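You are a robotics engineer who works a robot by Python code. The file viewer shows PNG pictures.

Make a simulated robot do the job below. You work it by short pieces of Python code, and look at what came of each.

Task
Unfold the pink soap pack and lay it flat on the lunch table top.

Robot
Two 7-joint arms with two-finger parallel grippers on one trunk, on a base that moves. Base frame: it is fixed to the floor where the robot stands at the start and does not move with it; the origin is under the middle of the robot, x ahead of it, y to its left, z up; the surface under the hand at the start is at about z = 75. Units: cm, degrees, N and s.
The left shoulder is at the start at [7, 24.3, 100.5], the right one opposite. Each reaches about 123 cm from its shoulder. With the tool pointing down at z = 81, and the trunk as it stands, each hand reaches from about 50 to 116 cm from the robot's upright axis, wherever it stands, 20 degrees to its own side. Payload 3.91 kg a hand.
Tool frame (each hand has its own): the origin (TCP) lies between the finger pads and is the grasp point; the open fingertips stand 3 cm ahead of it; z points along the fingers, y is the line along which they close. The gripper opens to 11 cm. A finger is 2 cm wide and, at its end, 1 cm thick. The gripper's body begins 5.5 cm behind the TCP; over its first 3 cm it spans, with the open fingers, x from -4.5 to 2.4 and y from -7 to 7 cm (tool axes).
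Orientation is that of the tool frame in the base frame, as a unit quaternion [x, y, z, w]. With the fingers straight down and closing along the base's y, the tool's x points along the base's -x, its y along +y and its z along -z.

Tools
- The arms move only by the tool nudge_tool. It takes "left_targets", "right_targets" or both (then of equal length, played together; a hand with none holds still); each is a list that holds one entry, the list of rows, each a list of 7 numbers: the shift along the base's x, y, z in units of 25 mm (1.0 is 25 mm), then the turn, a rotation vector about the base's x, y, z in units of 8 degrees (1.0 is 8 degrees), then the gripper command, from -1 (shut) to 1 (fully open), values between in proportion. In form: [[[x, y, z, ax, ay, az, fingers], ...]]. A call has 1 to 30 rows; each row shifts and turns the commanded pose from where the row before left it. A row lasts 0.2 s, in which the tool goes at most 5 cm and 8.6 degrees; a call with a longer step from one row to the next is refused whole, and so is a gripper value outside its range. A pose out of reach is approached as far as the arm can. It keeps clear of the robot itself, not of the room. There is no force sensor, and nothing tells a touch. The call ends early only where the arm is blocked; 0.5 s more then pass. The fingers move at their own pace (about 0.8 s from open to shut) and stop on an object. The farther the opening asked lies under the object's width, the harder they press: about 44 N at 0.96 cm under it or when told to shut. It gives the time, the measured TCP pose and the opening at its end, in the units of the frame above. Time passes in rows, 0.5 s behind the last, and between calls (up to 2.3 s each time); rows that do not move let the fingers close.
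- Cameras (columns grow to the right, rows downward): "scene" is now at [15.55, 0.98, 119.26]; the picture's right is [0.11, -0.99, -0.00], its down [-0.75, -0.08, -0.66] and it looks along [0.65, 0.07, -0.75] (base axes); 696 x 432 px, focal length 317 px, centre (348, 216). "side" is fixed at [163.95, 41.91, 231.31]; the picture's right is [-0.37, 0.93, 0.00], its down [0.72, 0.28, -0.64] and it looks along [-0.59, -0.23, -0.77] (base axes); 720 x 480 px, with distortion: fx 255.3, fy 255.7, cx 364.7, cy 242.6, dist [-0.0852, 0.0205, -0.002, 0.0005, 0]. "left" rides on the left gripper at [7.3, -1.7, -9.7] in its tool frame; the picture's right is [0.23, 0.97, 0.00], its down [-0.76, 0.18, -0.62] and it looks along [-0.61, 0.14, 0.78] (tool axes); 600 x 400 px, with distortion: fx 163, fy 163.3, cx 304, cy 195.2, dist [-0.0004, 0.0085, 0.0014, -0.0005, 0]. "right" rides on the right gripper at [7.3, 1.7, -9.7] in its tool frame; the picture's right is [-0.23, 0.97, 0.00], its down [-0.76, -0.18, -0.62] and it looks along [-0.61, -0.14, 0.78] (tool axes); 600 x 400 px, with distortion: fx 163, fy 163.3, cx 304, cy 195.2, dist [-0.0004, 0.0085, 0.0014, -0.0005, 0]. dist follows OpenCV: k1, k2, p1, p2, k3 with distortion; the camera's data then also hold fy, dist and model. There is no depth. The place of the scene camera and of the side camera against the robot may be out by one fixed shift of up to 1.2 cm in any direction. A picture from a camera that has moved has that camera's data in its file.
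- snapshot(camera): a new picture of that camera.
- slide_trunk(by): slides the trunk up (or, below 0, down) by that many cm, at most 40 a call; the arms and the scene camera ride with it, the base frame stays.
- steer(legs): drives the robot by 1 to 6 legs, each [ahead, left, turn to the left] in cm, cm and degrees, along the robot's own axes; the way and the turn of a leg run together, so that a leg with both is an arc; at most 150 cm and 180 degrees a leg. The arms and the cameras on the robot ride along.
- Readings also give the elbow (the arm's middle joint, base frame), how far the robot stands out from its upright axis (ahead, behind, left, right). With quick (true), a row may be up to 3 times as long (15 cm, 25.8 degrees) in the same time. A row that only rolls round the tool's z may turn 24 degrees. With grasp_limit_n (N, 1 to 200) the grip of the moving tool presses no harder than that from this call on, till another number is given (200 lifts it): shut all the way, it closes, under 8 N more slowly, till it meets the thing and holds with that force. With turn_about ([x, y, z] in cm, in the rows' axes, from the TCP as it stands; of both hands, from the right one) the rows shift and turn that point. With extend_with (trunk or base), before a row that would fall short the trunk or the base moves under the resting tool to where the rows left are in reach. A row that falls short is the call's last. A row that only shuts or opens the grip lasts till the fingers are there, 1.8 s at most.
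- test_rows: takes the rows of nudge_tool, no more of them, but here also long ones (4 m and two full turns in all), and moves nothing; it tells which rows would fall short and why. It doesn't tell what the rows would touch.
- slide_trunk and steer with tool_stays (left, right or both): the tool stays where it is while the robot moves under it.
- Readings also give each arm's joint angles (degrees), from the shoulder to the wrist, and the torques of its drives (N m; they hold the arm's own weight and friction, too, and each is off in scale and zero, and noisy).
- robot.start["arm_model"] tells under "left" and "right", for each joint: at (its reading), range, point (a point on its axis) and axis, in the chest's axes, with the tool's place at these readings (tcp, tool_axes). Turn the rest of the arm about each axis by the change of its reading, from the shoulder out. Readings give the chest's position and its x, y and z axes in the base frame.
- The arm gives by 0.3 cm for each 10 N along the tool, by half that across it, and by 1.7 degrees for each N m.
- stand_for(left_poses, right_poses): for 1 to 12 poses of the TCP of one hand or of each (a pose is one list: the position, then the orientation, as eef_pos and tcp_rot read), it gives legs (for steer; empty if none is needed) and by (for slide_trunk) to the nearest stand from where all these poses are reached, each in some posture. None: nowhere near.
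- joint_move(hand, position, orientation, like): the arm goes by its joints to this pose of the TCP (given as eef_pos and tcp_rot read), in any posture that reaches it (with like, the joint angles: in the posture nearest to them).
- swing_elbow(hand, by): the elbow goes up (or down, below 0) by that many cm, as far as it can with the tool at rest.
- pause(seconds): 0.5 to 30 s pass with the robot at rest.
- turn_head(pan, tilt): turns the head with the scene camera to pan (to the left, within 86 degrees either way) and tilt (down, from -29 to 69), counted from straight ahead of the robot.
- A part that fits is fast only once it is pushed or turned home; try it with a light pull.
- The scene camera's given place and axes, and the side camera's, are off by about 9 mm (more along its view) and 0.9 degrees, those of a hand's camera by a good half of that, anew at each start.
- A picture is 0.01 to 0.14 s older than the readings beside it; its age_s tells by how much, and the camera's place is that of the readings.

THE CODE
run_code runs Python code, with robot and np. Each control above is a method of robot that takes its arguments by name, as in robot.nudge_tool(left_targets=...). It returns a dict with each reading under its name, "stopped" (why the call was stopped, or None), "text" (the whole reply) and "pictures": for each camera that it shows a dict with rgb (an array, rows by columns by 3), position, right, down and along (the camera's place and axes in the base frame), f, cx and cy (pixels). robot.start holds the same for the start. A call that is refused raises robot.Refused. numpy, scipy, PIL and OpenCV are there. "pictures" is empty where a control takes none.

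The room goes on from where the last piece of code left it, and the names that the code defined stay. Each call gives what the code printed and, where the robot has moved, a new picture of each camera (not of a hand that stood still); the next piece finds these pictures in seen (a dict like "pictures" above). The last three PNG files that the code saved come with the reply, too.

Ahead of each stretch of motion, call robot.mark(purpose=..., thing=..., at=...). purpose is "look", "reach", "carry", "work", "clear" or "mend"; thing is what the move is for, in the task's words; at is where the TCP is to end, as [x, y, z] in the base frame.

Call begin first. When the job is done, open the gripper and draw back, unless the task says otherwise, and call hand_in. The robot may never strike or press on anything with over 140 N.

Request:
begin()

```text
The code runs in /workdir/runs/start0.
clock: 0.0
left_eef_pos: [79.12, 39.92, 93.1]
left_tcp_rot: [0.0, 1.0, 0.001, -0.001]
left_gripper_width: 10.99
left_joint angles: [71.5, 53.0, -50.3, 98.0, 81.2, -115.3, 39.0]
left_joint torques: [49.54, 14.42, 14.25, 5.69, -0.02, 0.93, -0.65]
left_elbow: [40.49, 65.88, 91.93]
right_eef_pos: [74.01, -43.18, 95.72]
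right_tcp_rot: [0.0, 1.0, 0.0, -0.001]
right_gripper_width: 11.0
right_joint angles: [73.2, 59.7, -51.0, 103.6, -93.3, 115.2, -139.8]
right_joint torques: [38.95, 8.75, 21.76, 3.11, 0.18, -0.29, 0.18]
right_elbow: [36.15, -69.68, 94.07]
trunk travel left (down, up): [-45.0, 49.0]
robot x, y, heading: [0.1, 0.03, -0.0]
stands out: [85.9, 27.0, 75.5, 79.2]
chest position: [0.97, 0.01, 100.52]
chest axes: [[1.0, 0.0, -0.0093], [0.0, 1.0, 0.0003], [0.0093, -0.0003, 1.0]]
head pan, tilt: [6.1, 48.3]
at 0 s; pictures: scene, right, left, side
```

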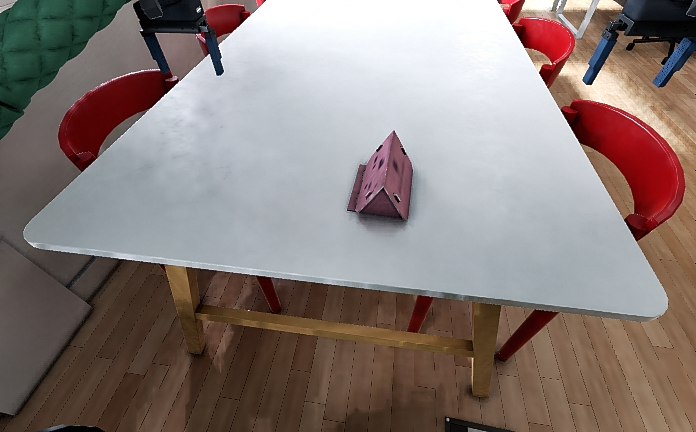

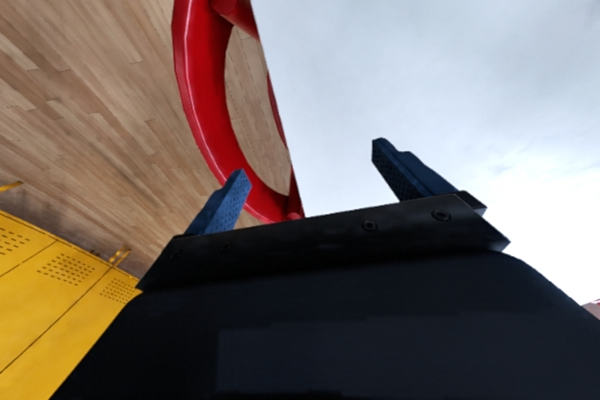

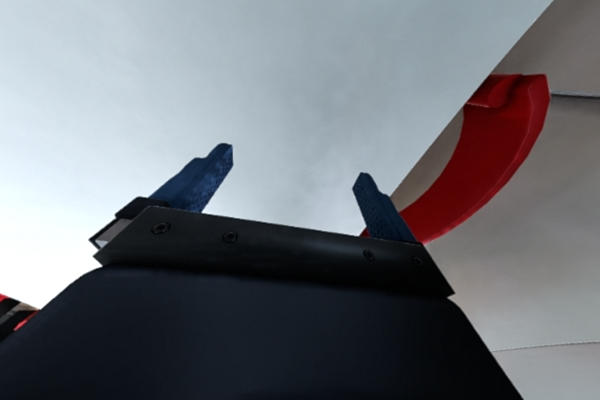

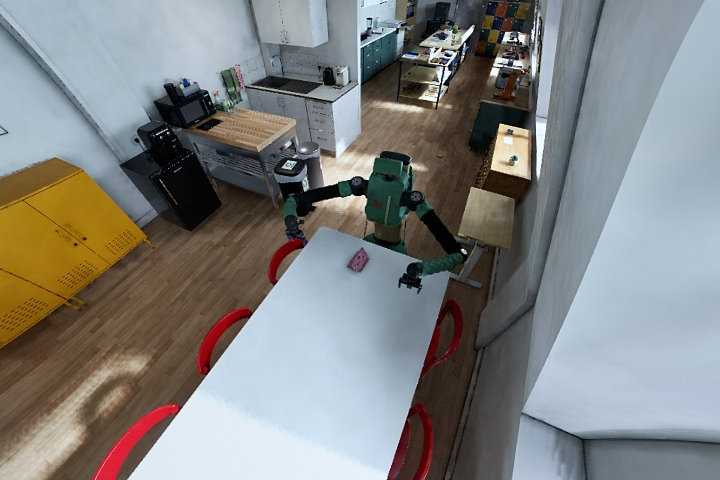

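```python
from PIL import Image
import cv2
S=robot.start
print(S.keys())
for k,p in S['pictures'].items():
    print(k,{a:b for a,b in p.items() if a!='rgb'})
def crop(p,box,name,z=8):
    im=Image.fromarray(p['rgb']).crop(box); im=im.resize((im.width*z,im.height*z),Image.BICUBIC); im.save(name)
crop(S['pictures']['scene'],(330,115,440,235),'a.png')
crop(S['pictures']['side'],(330,235,390,285),'b.png',14)
print(S['arm_model'])
```

```text
dict_keys(['stopped', 'text', 'clock', 'left_eef_pos', 'left_tcp_rot', 'left_gripper_width', 'left_joint angles', 'left_joint torques', 'left_elbow', 'right_eef_pos', 'right_tcp_rot', 'right_gripper_width', 'right_joint angles', 'right_joint torques', 'right_elbow', 'trunk travel left (down, up)', 'robot x, y, heading', 'stands out', 'chest position', 'chest axes', 'head pan, tilt', 'pictures', 'arm_model'])
scene {'position': array([ 15.55,   0.98, 119.26]), 'right': array([ 0.1068, -0.9943, -0.0013]), 'down': array([-0.749 , -0.0796, -0.6578]), 'along': array([ 0.6539,  0.0712, -0.7532]), 'f': 317.3, 'cx': 348.0, 'cy': 216.0, 'age_s': 0.053}
right {'position': array([ 66.65, -41.2 , 105.55]), 'right': array([ 2.293e-01,  9.733e-01, -5.000e-04]), 'down': array([ 0.7616, -0.1791,  0.6227]), 'along': array([ 0.606 , -0.1432, -0.7825]), 'f': 163.0, 'cx': 304.0, 'cy': 195.2, 'fy': 163.3, 'dist': array([-0.0004,  0.0085,  0.0014, -0.0005,  0.    ]), 'model': 'radial', 'age_s': 0.024}
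left {'position': array([ 71.87,  38.57, 102.91]), 'right': array([-0.2277,  0.9738,  0.0019]), 'down': array([0.7622, 0.1771, 0.6227]), 'along': array([ 0.606 ,  0.1432, -0.7825]), 'f': 163.0, 'cx': 304.0, 'cy': 195.2, 'fy': 163.3, 'dist': array([-0.0004,  0.0085,  0.0014, -0.0005,  0.    ]), 'model': 'radial', 'age_s': 0.052}
side {'position': array([163.95,  41.91, 231.31]), 'right': array([-0.3689,  0.9295,  0.    ]), 'down': array([ 0.7165,  0.2844, -0.637 ]), 'along': array([-0.5921, -0.235 , -0.7708]), 'f': 255.3, 'cx': 364.7, 'cy': 242.6, 'fy': 255.7, 'dist': array([-0.0852,  0.0205, -0.002 ,  0.0005,  0.    ]), 'model': 'radial', 'age_s': 0.037}
{'left': {'at': [71.54, 53.02, -50.32, 97.96, 81.24, -115.33, 39.0], 'range': [[-66.0, 170.0], [-23.0, 147.0], [-147.0, 147.0], [2.0, 144.0], [-164.0, 164.0], [-115.0, 115.0], [-172.0, 172.0]], 'point': [[6.07, 15.62, 0.13], [6.07, 24.28, 0.12], [15.35, 37.24, -2.88], [39.92, 65.76, -8.35], [53.52, 59.37, -1.79], [77.11, 40.06, 13.14], [77.2, 40.06, 7.64]], 'axis': [[0.0, -1.0, 0.0003], [0.3079, 0.0003, 0.9514], [-0.5723, -0.7988, 0.1854], [0.2483, -0.3843, -0.8892], [-0.6948, 0.569, -0.4399], [-0.6293, -0.7771, -0.0111], [-0.0175, -0.0002, 0.9998]], 'slides': [False, False, False, False, False, False, False], 'tcp': [77.44, 40.06, -5.85], 'tool_axes': [[-0.9998, 0.0, -0.0175], [0.0, 1.0, 0.0002], [0.0175, 0.0002, -0.9998]]}, 'right': {'at': [73.17, 59.69, -50.95, 103.59, -93.27, 115.24, -139.8], 'range': [[-66.0, 170.0], [-23.0, 147.0], [-147.0, 147.0], [2.0, 144.0], [-164.0, 164.0], [-115.0, 115.0], [-172.0, 172.0]], 'point': [[6.07, -15.56, 0.14], [6.07, -24.22, 0.14], [13.93, -38.23, -2.16], [35.31, -69.45, -5.96], [48.69, -62.9, 0.89], [71.89, -43.07, 15.76], [71.99, -43.08, 10.26]], 'axis': [[0.0, -1.0, 0.0003], [-0.2806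, -0.0003, -0.9598], [0.4844, -0.8633, -0.1414], [-0.3041, -0.3177, 0.8981], [0.6834, 0.584, 0.438], [-0.6452, 0.7639, -0.0118], [0.0175, -0.0007, -0.9998]], 'slides': [False, False, False, False, False, False, False], 'tcp': [72.22, -43.09, -3.24], 'tool_axes': [[-0.9998, 0.0001, -0.0175], [0.0001, 1.0, -0.0007], [0.0175, -0.0007, -0.9998]]}}
at 0 s; pictures: a.png, b.png
```

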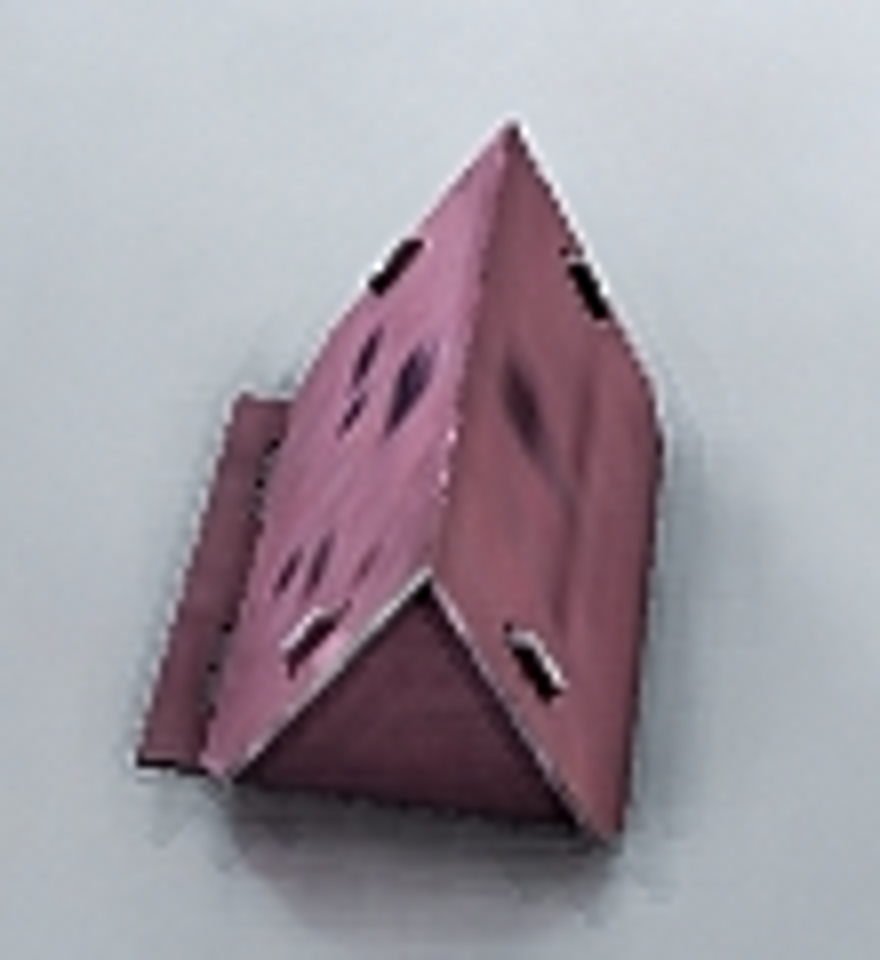

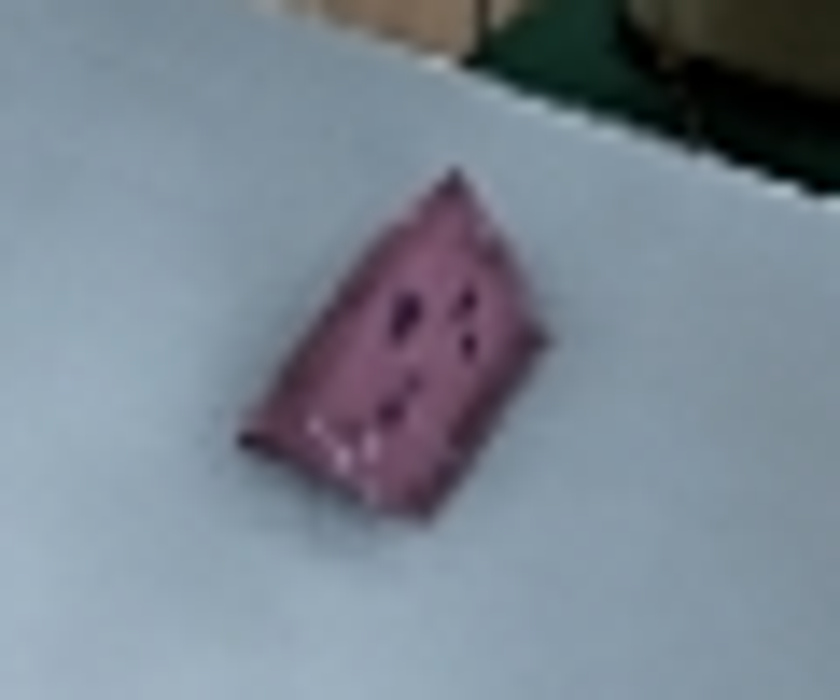

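```python
from scipy.spatial.transform import Rotation as R
def K(p): return np.array([[p['f'],0,p['cx']],[0,p.get('fy',p['f']),p['cy']],[0,0,1.]])
def D(p): return np.array(p.get('dist',np.zeros(5)),float)
def Rc(p): return np.array([p['right'],p['down'],p['along']])
def ray(p,u,v):
    x=cv2.undistortPoints(np.array([[[u,v]]],float),K(p),D(p))[0,0]
    d=Rc(p).T@np.array([x[0],x[1],1.]); return np.array(p['position'],float),d/np.linalg.norm(d)
def onz(p,u,v,z):
    o,d=ray(p,u,v); return o+d*(z-o[2])/d[2]
def proj(p,X):
    X=np.atleast_2d(np.array(X,float)); c=(X-p['position'])@Rc(p).T
    return cv2.projectPoints(c,np.zeros(3),np.zeros(3),K(p),D(p))[0][:,0]
def tri(rs):
    A=np.zeros((3,3));b=np.zeros(3)
    for o,d in rs:
        M=np.eye(3)-np.outer(d,d);A+=M;b+=M@o
    X=np.linalg.solve(A,b)
    return X,[np.linalg.norm(np.cross(X-o,d)) for o,d in rs]
def avg(cam,n=6):
    ps=[robot.snapshot(camera=cam)['pictures'][cam] for i in range(n)]
    p=dict(ps[-1]); p['rgb']=np.mean([q['rgb'] for q in ps],0).round().astype(np.uint8); return p
sc0=avg('scene'); sd0=avg('side')
def crop(p,box,name,z=8,gamma=1.0):
    a=(255*(p['rgb']/255.)**gamma).astype(np.uint8)
    im=Image.fromarray(a).crop(box); im=im.resize((im.width*z,im.height*z),Image.LANCZOS); im.save(name)
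crop(sc0,(335,120,425,230),'a.png',10,0.6)
crop(sd0,(340,240,380,280),'b.png',20,0.6)
f=lambda x,y:(330+x/8-.5,115+y/8-.5)
for n,(x,y) in dict(flapN=(138,765),flapF=(240,395),LN=(222,782),RN=(615,845),RF=(662,420)).items():
    print(n,onz(sc0,*f(x,y),75))
g=lambda x,y:(330+x/14-.5,235+y/14-.5)
print(tri([ray(sc0,*f(428,572)),ray(sd0,*g(457,170))]))
print(tri([ray(sc0,*f(138,765)),ray(sd0,*g(552,342))]))
print(tri([ray(sc0,*f(240,395)),ray(sd0,*g(425,522))]))
print(tri([ray(sc0,*f(662,420)),ray(sd0,*g(238,440))]))
```

```text
flapN [55.40990215  5.55468571 75.        ]
flapF [69.11414269  4.28926261 75.        ]
LN [55.08405943  3.54219963 75.        ]
RN [54.10726985 -5.56964909 75.        ]
RF [69.26870799 -7.02106071 75.        ]
(array([54.49277141, -2.06948203, 83.19278465]), [np.float64(1.4643340473829343), np.float64(1.4643340473829365)])
(array([56.68607979,  4.28879999, 74.05633394]), [np.float64(1.4171293423541778), np.float64(1.4171293423541782)])
(array([70.28672135,  2.70289985, 74.52910376]), [np.float64(1.6861230546633919), np.float64(1.6861230546633865)])
(array([69.7847162 , -8.47076199, 75.06213489]), [np.float64(1.4489077557256629), np.float64(1.4489077557256667)])
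at 0 s; pictures: a.png, b.png
```

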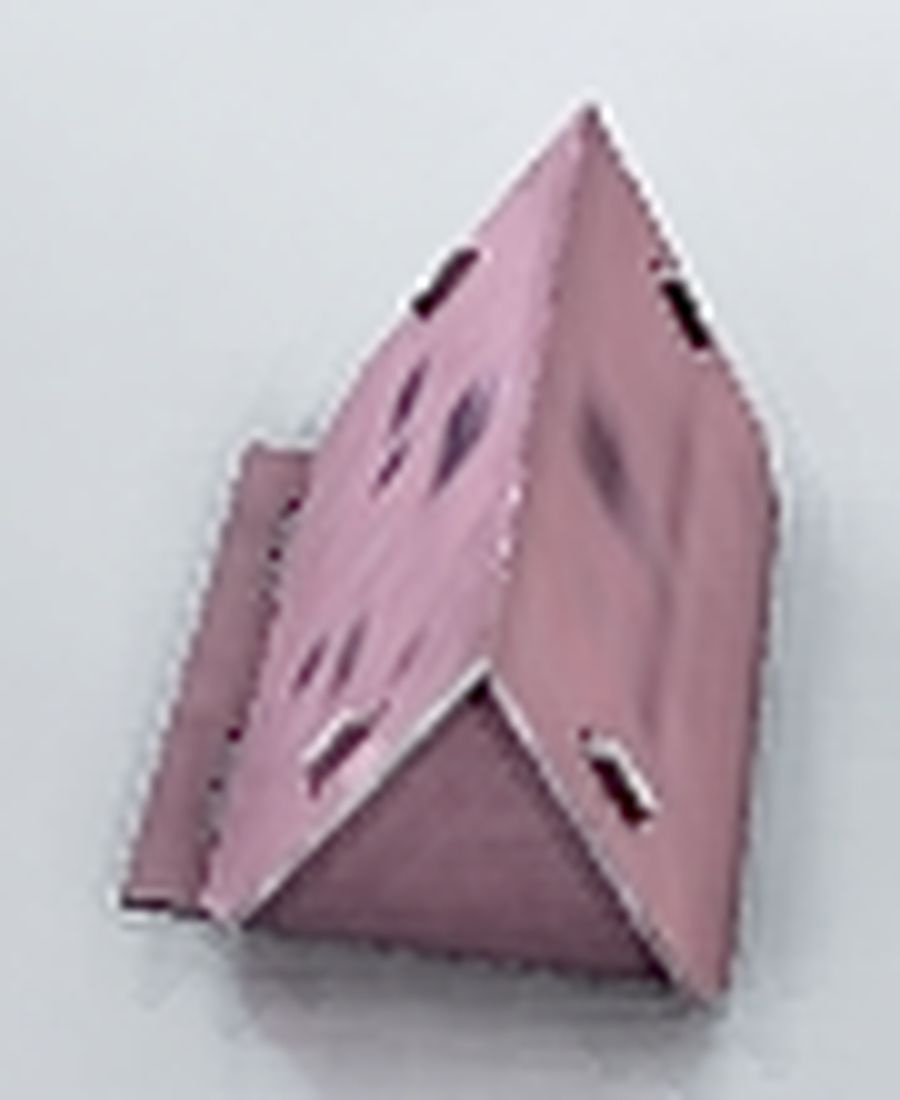

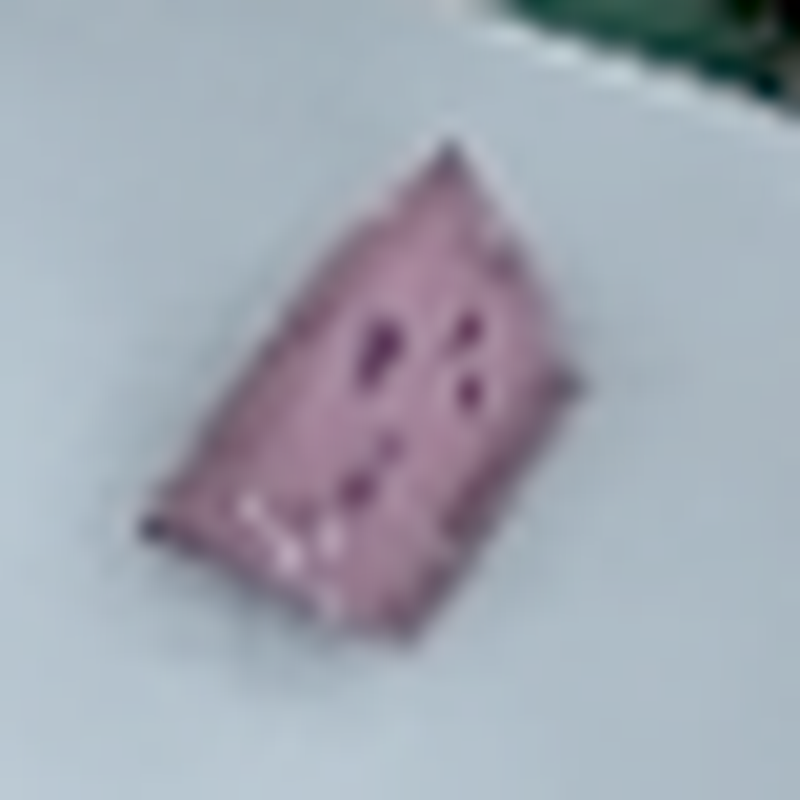

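```python
for uv in [(40,243),(200,263),(350,280),(500,298),(640,314),(662,300),(560,112),(500,5),(26,228),(180,82)]:
    print(uv,onz(sc0,*uv,75).round(1))
for n,(x,y) in dict(ridgeN=(485,662),ridgeF=(592,102)).items():
    for z in (82,83): print(n,onz(sc0,335+x/10-.5,120+y/10-.5,z).round(2))
help(robot.test_rows); help(robot.joint_move)
```

```text
(40, 243) [42.2 57.4 75. ]
(200, 263) [41.2 28.2 75. ]
(350, 280) [40.7  3.4 75. ]
(500, 298) [ 40.1 -19.4  75. ]
(640, 314) [ 39.6 -39.2  75. ]
(662, 300) [ 42.3 -43.5  75. ]
(560, 112) [ 95.3 -45.6  75. ]
(500, 5) [183.9 -48.3  75. ]
(26, 228) [45.  62.4 75. ]
(180, 82) [100.7  59.8  75. ]
ridgeN [55.33 -0.69 82.  ]
ridgeN [54.26 -0.64 83.  ]
ridgeF [72.17 -2.29 82.  ]
ridgeF [70.65 -2.2  83.  ]
Help on function call in module __main__:

call(**given)

Help on function call in module __main__:

call(**given)
at 0 s; pictures: none, as the robot has not moved
```

```python
from scipy.spatial.transform import Slerp
last=robot.start
def upd(r):
    global last
    last=r; return r
def pose(h,r=None):
    r=r or last
    return np.array(r[h+'_eef_pos'],float),R.from_quat(r[h+'_tcp_rot'])
R0=R.from_quat([0,1,0,0])
def ori(yaw=0,pitch=0,roll=0):
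    # yaw about z; pitch>0: fingers point ahead (along yawed x); roll>0: fingers point to the (yawed) left
    return R.from_euler('z',yaw,degrees=True)*R.from_euler('x',roll,degrees=True)*R.from_euler('y',-pitch,degrees=True)*R0
def gcmd(w): return float(np.clip(w/11*2-1,-1,1))
def torows(p0,r0,seq):
    rows=[];p,r=p0,r0
    for (q,s,w) in seq:
        rows.append([*((np.array(q)-p)/2.5),*(np.degrees((s*r.inv()).as_rotvec())/8),gcmd(w)]);p,r=np.array(q),s
    return [[float(x) for x in row] for row in rows]
def path(p0,r0,w0,way,vmax=3.5,amax=6.5,ease=True,n=None):
    # way: list of (pos,rot,width); smooth polyline sampled in rows
    P=[np.array(p0,float)]+[np.array(w[0],float) for w in way];Rs=[r0]+[w[1] for w in way];W=[w0]+[w[2] for w in way]
    c=[max(np.linalg.norm(P[i+1]-P[i])/vmax,np.degrees((Rs[i+1]*Rs[i].inv()).magnitude())/amax,1e-3) for i in range(len(way))]
    T=np.r_[0,np.cumsum(c)]
    N=n or max(1,int(np.ceil(T[-1]*(1.2 if ease else 1))))
    u=np.arange(1,N+1)/N
    if ease: u=u-0.2*np.sin(2*np.pi*u)/(2*np.pi)
    t=np.clip(u*T[-1],0,T[-1]); sl=Slerp(T,R.concatenate(Rs))
    return [(np.array([np.interp(x,T,[p[k] for p in P]) for k in range(3)]),sl(x),np.interp(x,T,W)) for x in t]
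def show(r):
    print('t',r['clock'],'stopped',r['stopped'])
    for h in('left','right'):
        print(h,r[h+'_eef_pos'],r[h+'_tcp_rot'],'w',r[h+'_gripper_width'],'q',r[h+'_joint angles'],'tq',r[h+'_joint torques'],'elb',r[h+'_elbow'])
def tip2tcp(tip,rot,d=3.0): return np.array(tip,float)-rot.apply([0,0,d])
rl=ori(-45,25); pl=tip2tcp([58,9,79.5],rl); print(pl,rl.as_matrix().round(2),pl+rl.apply([7.3,-1.7,-9.7]))
p0,r0=pose('left')
seq=path(p0,r0,11,[(pl+[3,6,5],ori(-36,20),2),(pl,rl,0)])
rows=torows(p0,r0,seq); print(len(rows))
print(robot.test_rows(left_targets=[rows])['text'])
```

```text
[57.10349128  9.89650872 82.21892336] [[-0.64  0.71  0.3 ]
 [ 0.64  0.71 -0.3 ]
 [-0.42  0.   -0.91]] [48.32444665 16.27139029 87.92499558]
14
every row is in reach
at 0 s; pictures: scene, side
```

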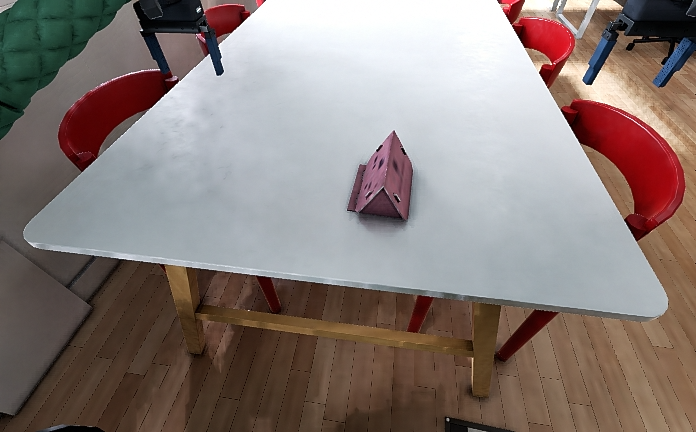

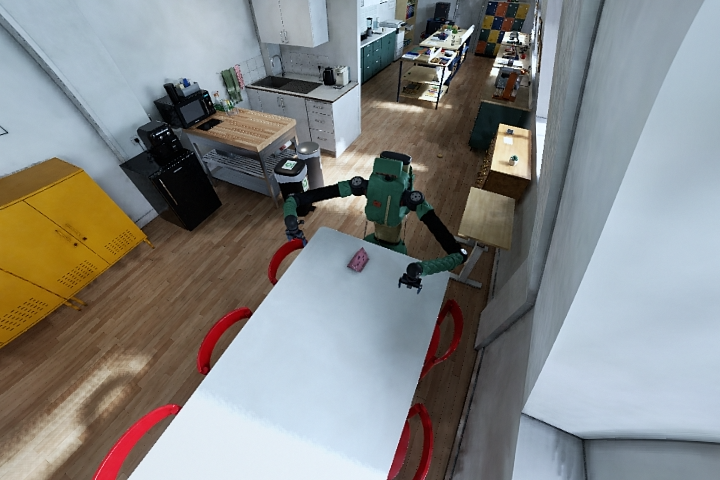

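```python
robot.mark(purpose="reach",thing="pink soap pack (side flap)",at=[float(x) for x in pl])
r=upd(robot.nudge_tool(left_targets=[rows])); show(r)
L1=avg('left',4); sc1=avg('scene',4)
crop(L1,(0,0,600,300),'a.png',3,0.7)
```

```text
t 3.9 stopped None
left [56.98, 9.94, 82.32] [0.374, 0.902, -0.083, 0.2] w 0.0 q [66.7, 49.8, -65.2, 138.0, 68.8, -85.4, 37.5] tq [39.76, 11.57, 11.46, 4.69, -0.32, 1.32, -0.67] elb [42.24, 63.35, 87.21]
right [73.95, -43.18, 95.72] [0.0, 1.0, 0.0, -0.001] w 11.0 q [73.1, 59.6, -51.0, 103.5, -93.3, 115.2, -139.8] tq [38.94, 9.13, 21.31, 3.54, 0.21, -0.21, 0.27] elb [36.15, -69.68, 94.07]
at 4 s; pictures: scene, left, side, a.png
```

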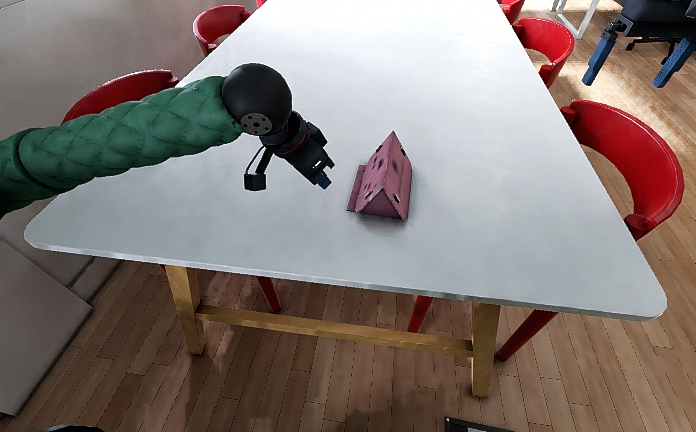

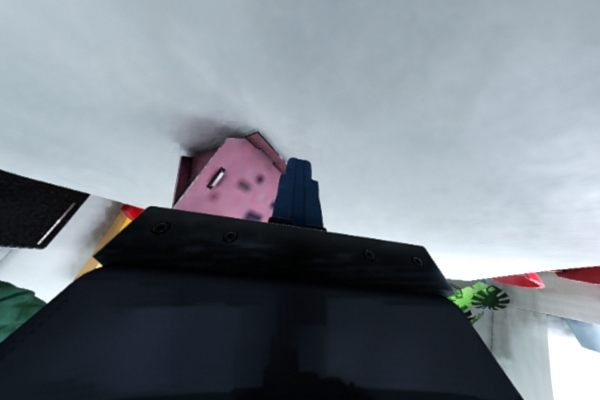

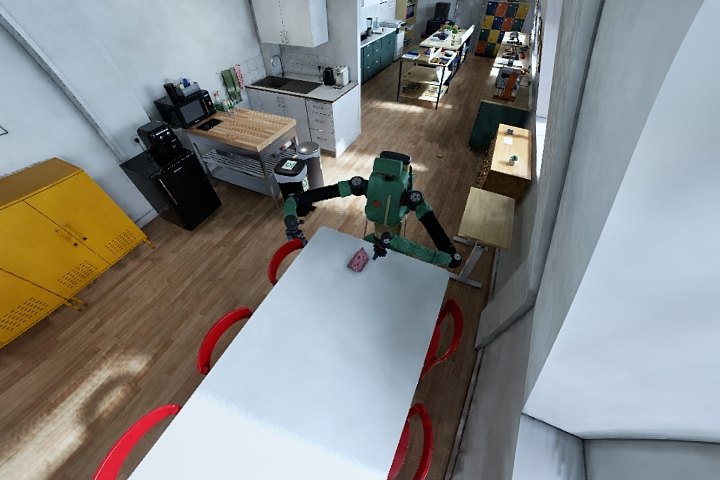

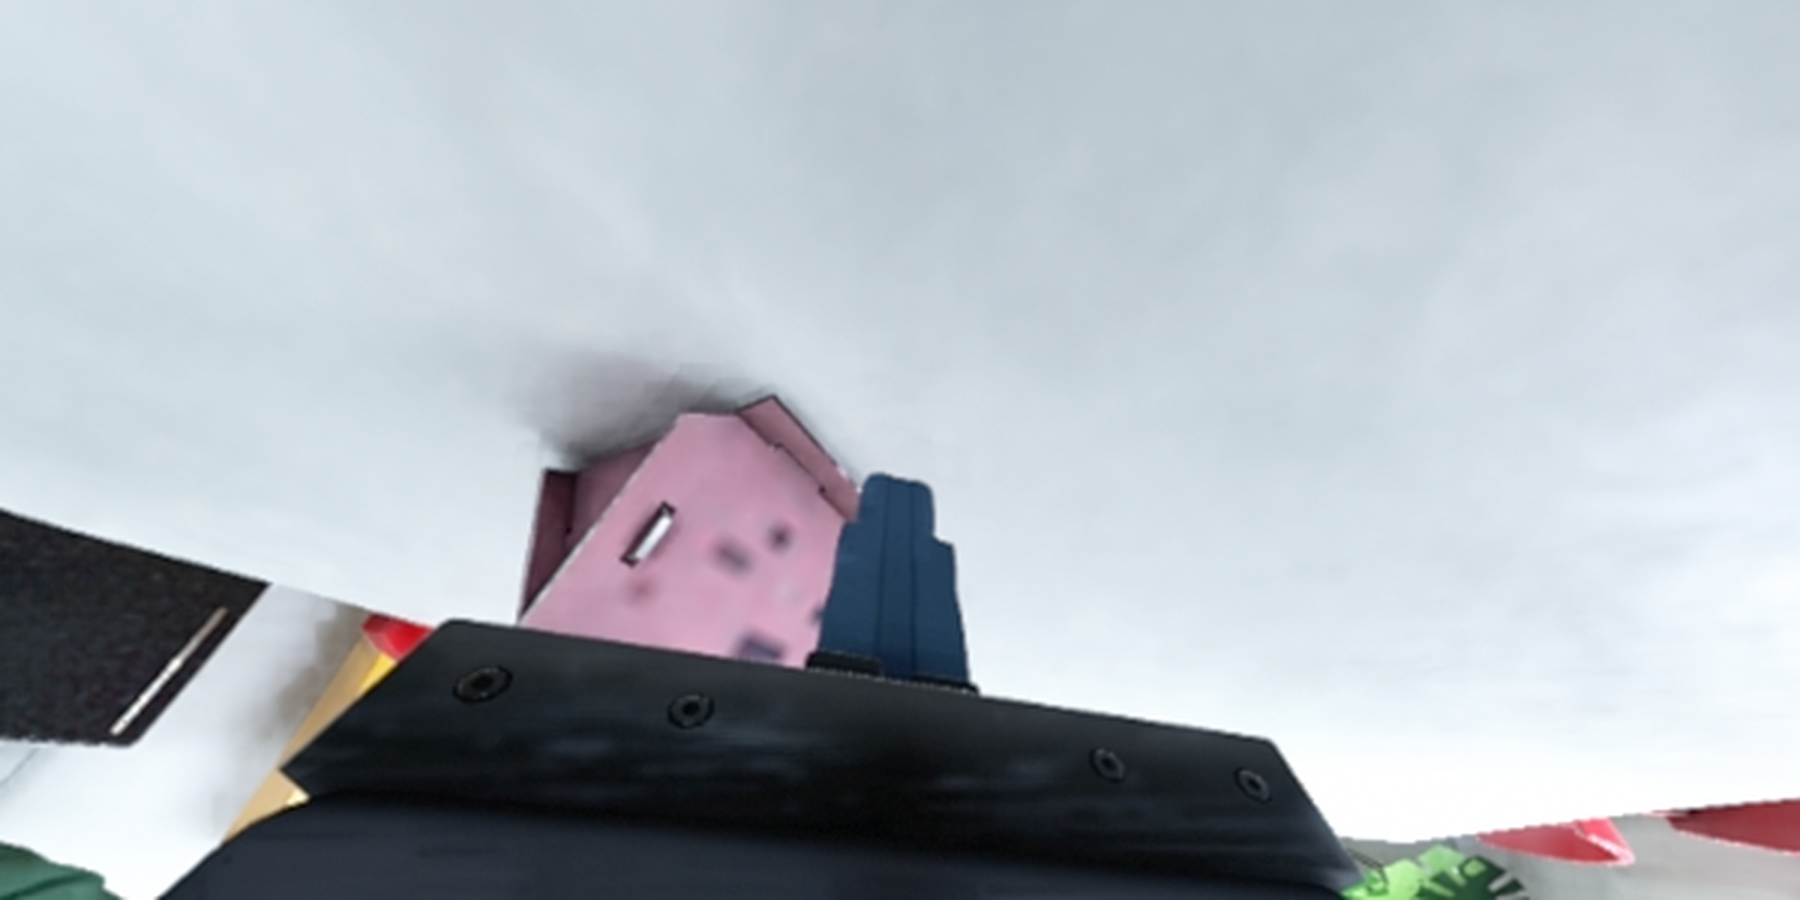

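```python
def cropr(p,box,name,z=8,gamma=1.0,rot=0):
    a=(255*(p['rgb']/255.)**gamma).astype(np.uint8)
    im=Image.fromarray(a).crop(box); im=im.resize((im.width*z,im.height*z),Image.BICUBIC)
    if rot: im=im.rotate(rot,expand=True)
    im.save(name)
cropr(L1,(165,120,305,230),'a.png',10,0.7)
cropr(L1,(165,120,305,230),'b.png',10,0.7,180)
```

```text
at 4 s; pictures: a.png, b.png
```

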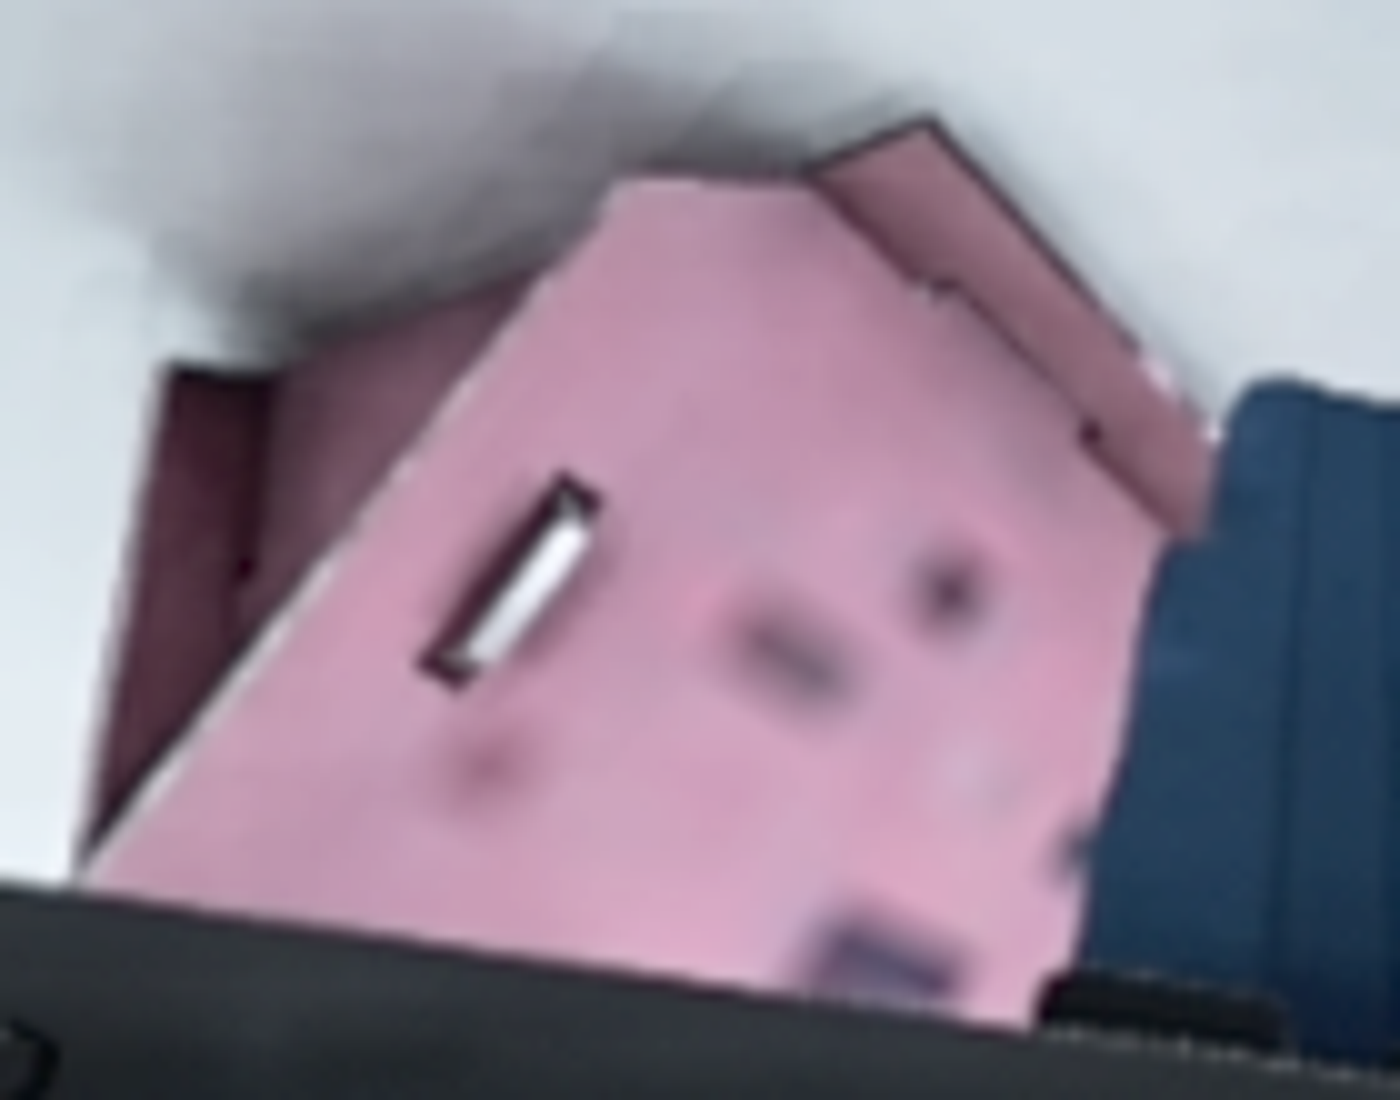

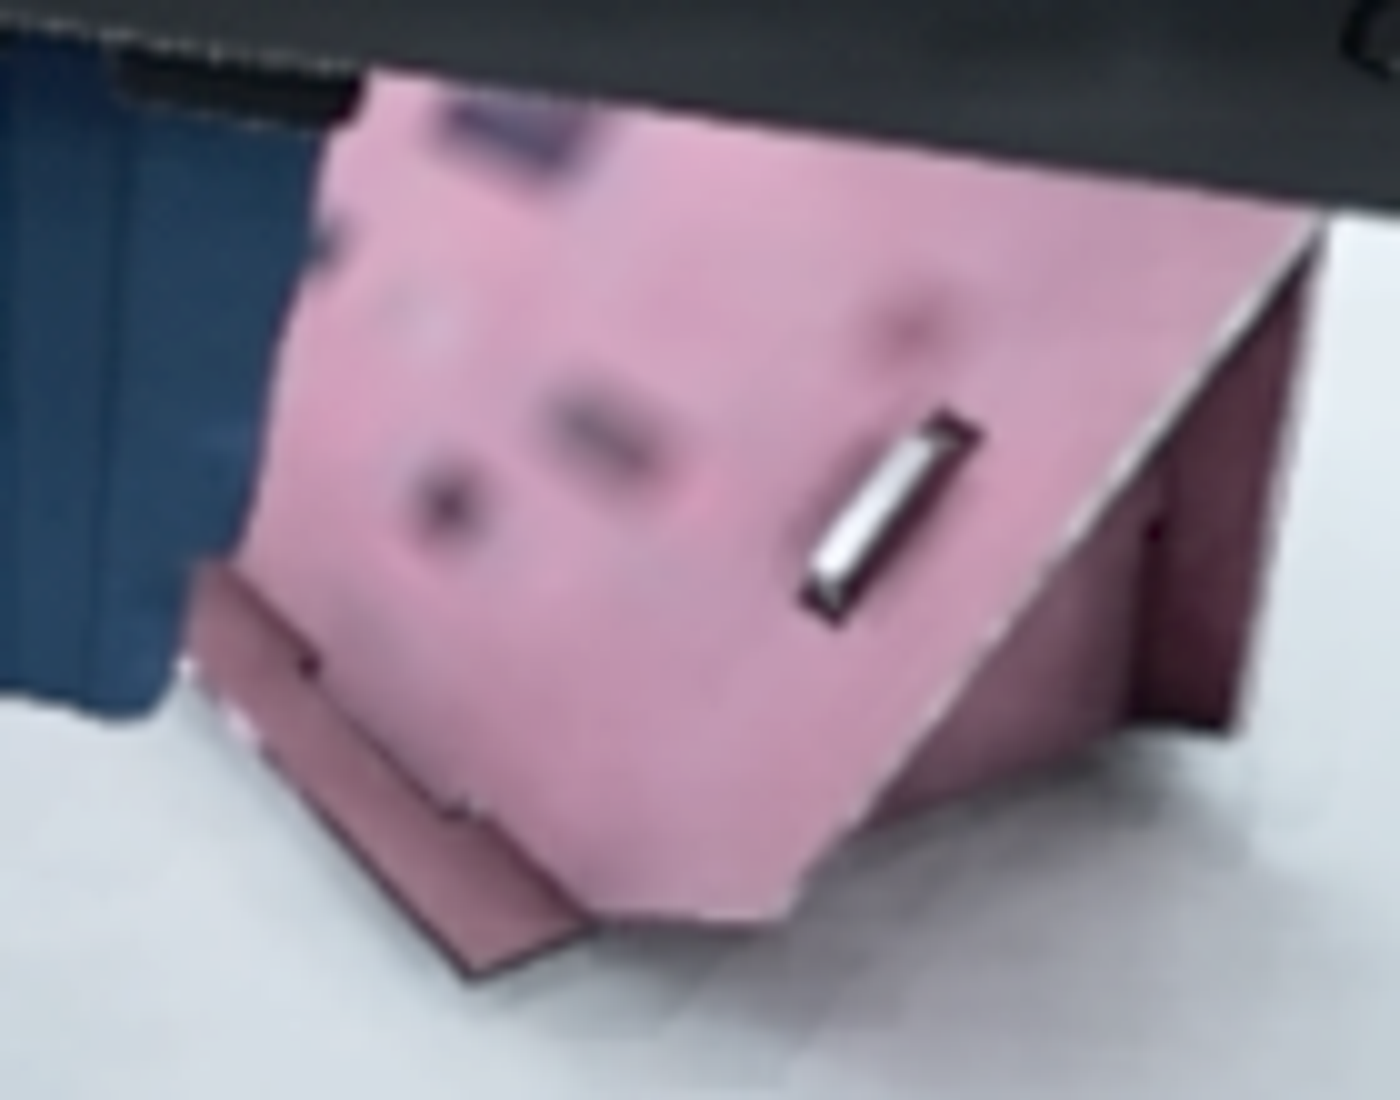

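```python
fl=lambda x,y:(165+x/10-.5,120+y/10-.5); fs=lambda x,y:(335+x/10-.5,120+y/10-.5)
pts={'flapN':((930,118),(122,905)),'chLo':((808,178),(203,905)),'chHi':((618,180),(232,930)),'RN':((168,365),(715,1002)),'ridgeN':((78,885),(485,662)),
'slotLo':((584,484),(308,790)),'slotHi':((439,676),(378,712)),'bs1':((935,292),(215,785)),'bs2':((1090,435),(233,735))}
for n,(a,b) in pts.items():
    X,e=tri([ray(L1,*fl(*a)),ray(sc0,*fs(*b))]); print(n,X.round(2),np.round(e,2),onz(L1,*fl(*a),75).round(2),onz(sc0,*fs(*b),75).round(2))
p,rr=pose('left')
tips=np.array([p+rr.apply([x,y,3]) for x in(-1,1) for y in (-1,1)])
print(proj(L1,tips),proj(sc1,tips))
def overlay(p,box,name,z,pts=None,lines=None,gamma=0.7):
    a=(255*(p['rgb']/255.)**gamma).astype(np.uint8)
    im=Image.fromarray(a).crop(box); im=np.array(im.resize((im.width*z,im.height*z),Image.BICUBIC))
    t=lambda q:tuple(np.round((q+.5-np.array(box[:2]))*z).astype(int).tolist())
    if pts is not None:
        for q in proj(p,pts): cv2.circle(im,t(q),3,(0,255,0),-1)
    for l in (lines or []):
        q=proj(p,l)
        for i in range(len(q)-1): cv2.line(im,t(q[i]),t(q[i+1]),(0,255,0),1,cv2.LINE_AA)
    Image.fromarray(im).save(name)
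overlay(sc1,(290,140,420,230),'a.png',10,tips)
overlay(L1,(255,140,345,235),'b.png',10,tips)
```

```text
flapN [54.65  5.49 75.8 ] [0.05 0.05] [55.02  4.81 75.  ] [55.44  5.57 75.  ]
chLo [54.48  4.   76.1 ] [0.1 0.1] [54.94  2.94 75.  ] [55.6   4.05 75.  ]
chHi [53.09  3.35 77.08] [0.07 0.07] [53.91  0.95 75.  ] [55.03  3.45 75.  ]
RN [52.53 -5.2  76.6 ] [0.21 0.21] [52.9  -7.88 75.  ] [54.2 -5.5 75. ]
ridgeN [52.92 -0.59 83.92] [0.25 0.25] [ 61.77 -35.07  75.  ] [62.8 -1.  75. ]
slotLo [54.33  2.18 79.43] [0.11 0.11] [57.24 -4.97 75.  ] [58.82  2.3  75.  ]
slotHi [54.26  1.06 81.42] [0.18 0.18] [ 59.59 -13.29  75.  ] [61.13  1.07 75.  ]
bs1 [56.43  4.08 76.64] [0.55 0.55] [56.87  2.86 75.  ] [58.77  4.11 75.  ]
bs2 [58.89  3.81 76.14] [0.1 0.1] [59.76  2.69 75.  ] [60.18  3.88 75.  ]
[[288.94836136 178.99857379]
 [309.75354524 183.02816643]
 [292.9075533  159.80596039]
 [315.39976468 164.55619459]] [[335.95567835 181.17408273]
 [329.40301696 175.46946587]
 [328.17844112 188.8843244 ]
 [321.74969313 183.03407719]]
at 4 s; pictures: a.png, b.png
```

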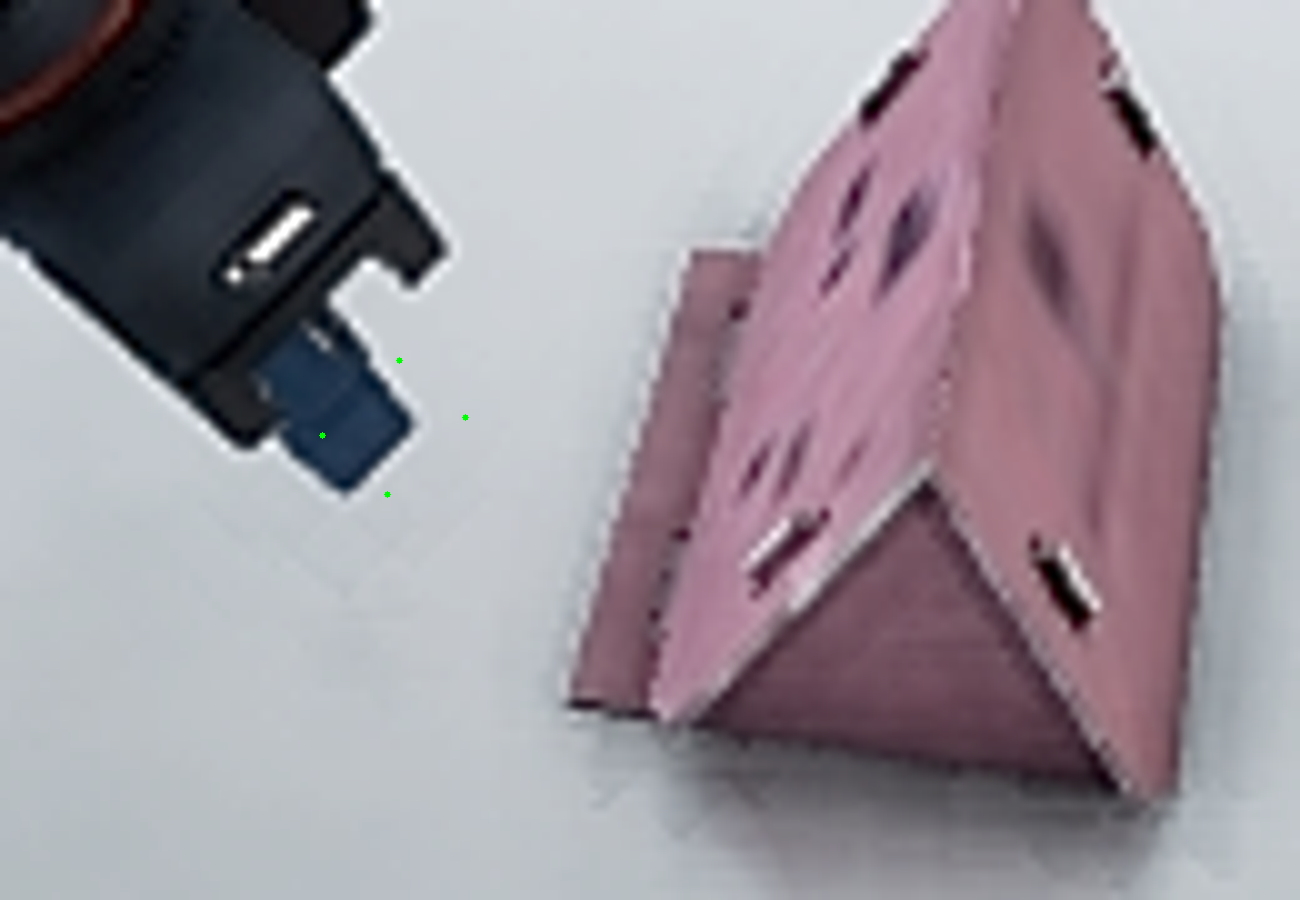

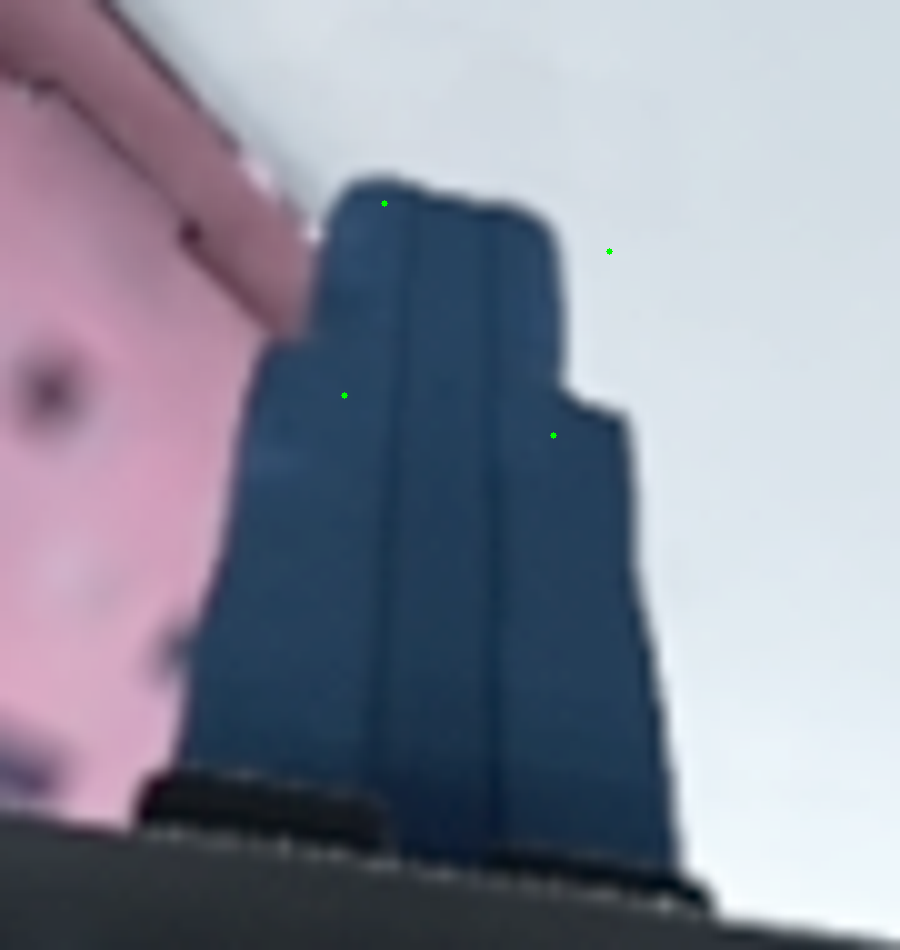

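```python
from scipy.optimize import least_squares
AM=S['arm_model']
def fk(h,q,chest=None):
    m=AM[h]; Rm=np.eye(3); t=np.zeros(3); js=[]
    for i in range(7):
        ax=np.array(m['axis'][i]);pt=np.array(m['point'][i]); js.append(Rm@pt+t)
        Ri=R.from_rotvec(ax/np.linalg.norm(ax)*np.radians(q[i]-m['at'][i])).as_matrix()
        t=t+Rm@(pt-Ri@pt); Rm=Rm@Ri
    C=np.array(last['chest axes']).T; c=np.array(last['chest position']) if chest is None else np.array(chest)
    return c+C@(Rm@np.array(m['tcp'])+t), R.from_matrix(C@Rm@np.array(m['tool_axes']).T), np.array([c+C@j for j in js])
print(fk('left',last['left_joint angles'])[0],fk('right',last['right_joint angles'])[0], last['chest position'])
def ik(h,p,r,q0,chest=None,wr=0.01):
    lo,hi=np.array(AM[h]['range']).T; q0=np.clip(q0,lo+.5,hi-.5)
    def f(q):
        a,b,_=fk(h,q,chest); return np.r_[a-p,np.degrees((b*r.inv()).as_rotvec())*.3,(q-q0)*wr]
    s=least_squares(f,q0,bounds=(lo,hi)); return s.x,np.linalg.norm(s.fun[:6])
yawP=-5.5
Rp=R.from_euler('z',yawP,degrees=True)
def pinchR(theta,phi=0,camup=True):
    dL=np.array([0,.5,-.866]);a=np.array([1.,0,0]);th=np.radians(theta)
    z=np.cos(th)*a+np.sin(th)*dL; x=np.sin(th)*a-np.cos(th)*dL
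    if not camup:x=-x
    return Rp*R.from_euler('x',phi,degrees=True)*R.from_matrix(np.array([x,np.cross(z,x),z]).T)
for camup in (True,False):
  for th in (25,35):
    rr=pinchR(th,0,camup); p=tip2tcp([54.3,2,79],rr)
    p0,r0=pose('right'); q=np.array(last['right_joint angles'])
    for (pp,ss,w) in path(p0,r0,11,[(p,rr,2)]): q,e=ik('right',pp,ss,q)
    print(camup,th,np.degrees((rr*r0.inv()).magnitude()).round(),q.round(),round(e,2),fk('right',q)[2][[3,5]].round(1))
    for phi,tp in [(60,[54,-4,83.5]),(120,[53.6,-7,86.5]),(180,[53,-15,86])]:
        r2=pinchR(th,phi,camup); p2=tip2tcp(tp,r2)
        for (pp,ss,w) in path(p,rr,2,[(p2,r2,2)]): q,e=ik('right',pp,ss,q)
        p,rr=p2,r2
        print('   ',phi,q.round(),round(e,2),fk('right',q)[2][[3,5]].round(1).tolist())
```

```text
[56.27485227  9.93133154 82.80884526] [ 73.10970079 -43.17962518  96.34710217] [0.84, -0.15, 100.39]
True 25 160.0 [ 124.   -2. -138.  144. -150.   94. -172.] 0.88 [[ 53.  -19.9 128.7]
 [ 34.5   0.3  86.7]]
    60 [ 122.   -4. -147.  144. -164.  115. -110.] 6.07 [[54.3, -18.4, 126.1], [35.1, -3.6, 82.3]]
    120 [ 125.   -0. -147.  144. -164.  115.  -53.] 8.46 [[53.1, -22.2, 128.7], [37.1, -4.7, 84.6]]
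    180 [ 132.  -18. -147.  144. -110.  115.   43.] 6.79 [[46.8, -5.5, 132.0], [33.7, -0.7, 83.9]]
True 35 162.0 [ 131.   -1. -140.  144. -150.   76. -172.] 1.56 [[ 49.6 -21.4 133.8]
 [ 36.8  -1.   89.9]]
    60 [ 122.   -5. -147.  144. -164.  115. -109.] 8.5 [[54.0, -17.3, 126.4], [34.8, -3.3, 82.3]]
    120 [ 126.   -1. -147.  144. -164.  115.  -53.] 10.59 [[52.7, -21.2, 129.4], [37.1, -4.4, 84.9]]
    180 [ 133.  -22. -147.  144. -104.  115.   49.] 7.77 [[45.1, -2.3, 132.0], [33.0, -0.2, 83.4]]
False 25 72.0 [  99.   18. -120.  144. -164.  107.  -24.] 0.88 [[ 58.8 -38.4 107.2]
 [ 34.5   0.3  86.8]]
    60 [ 122.   -4. -147.  144. -164.  115.   70.] 6.08 [[54.3, -18.5, 126.1], [35.1, -3.6, 82.3]]
    120 [ 125.   -0. -147.  144. -164.  115.  127.] 8.47 [[53.2, -22.2, 128.7], [37.1, -4.7, 84.6]]
    180 [ 120.   16. -146.  144. -164.  115.  172.] 11.34 [[53.8, -37.1, 124.5], [40.0, -9.3, 85.2]]
False 35 64.0 [  79.   29.  -98.  144. -164.  102.  -49.] 1.55 [[ 54.9 -47.7  90.9]
 [ 36.8  -1.   90. ]]
    60 [ 122.   -5. -147.  144. -164.  115.   71.] 8.5 [[54.0, -17.3, 126.4], [34.8, -3.3, 82.3]]
    120 [ 126.   -1. -147.  144. -164.  115.  127.] 10.59 [[52.7, -21.2, 129.4], [37.1, -4.4, 84.9]]
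    180 [ 122.   15. -147.  144. -164.  115.  172.] 13.22 [[53.4, -36.6, 125.4], [40.2, -9.6, 85.4]]
at 4 s; pictures: none, as the robot has not moved
```

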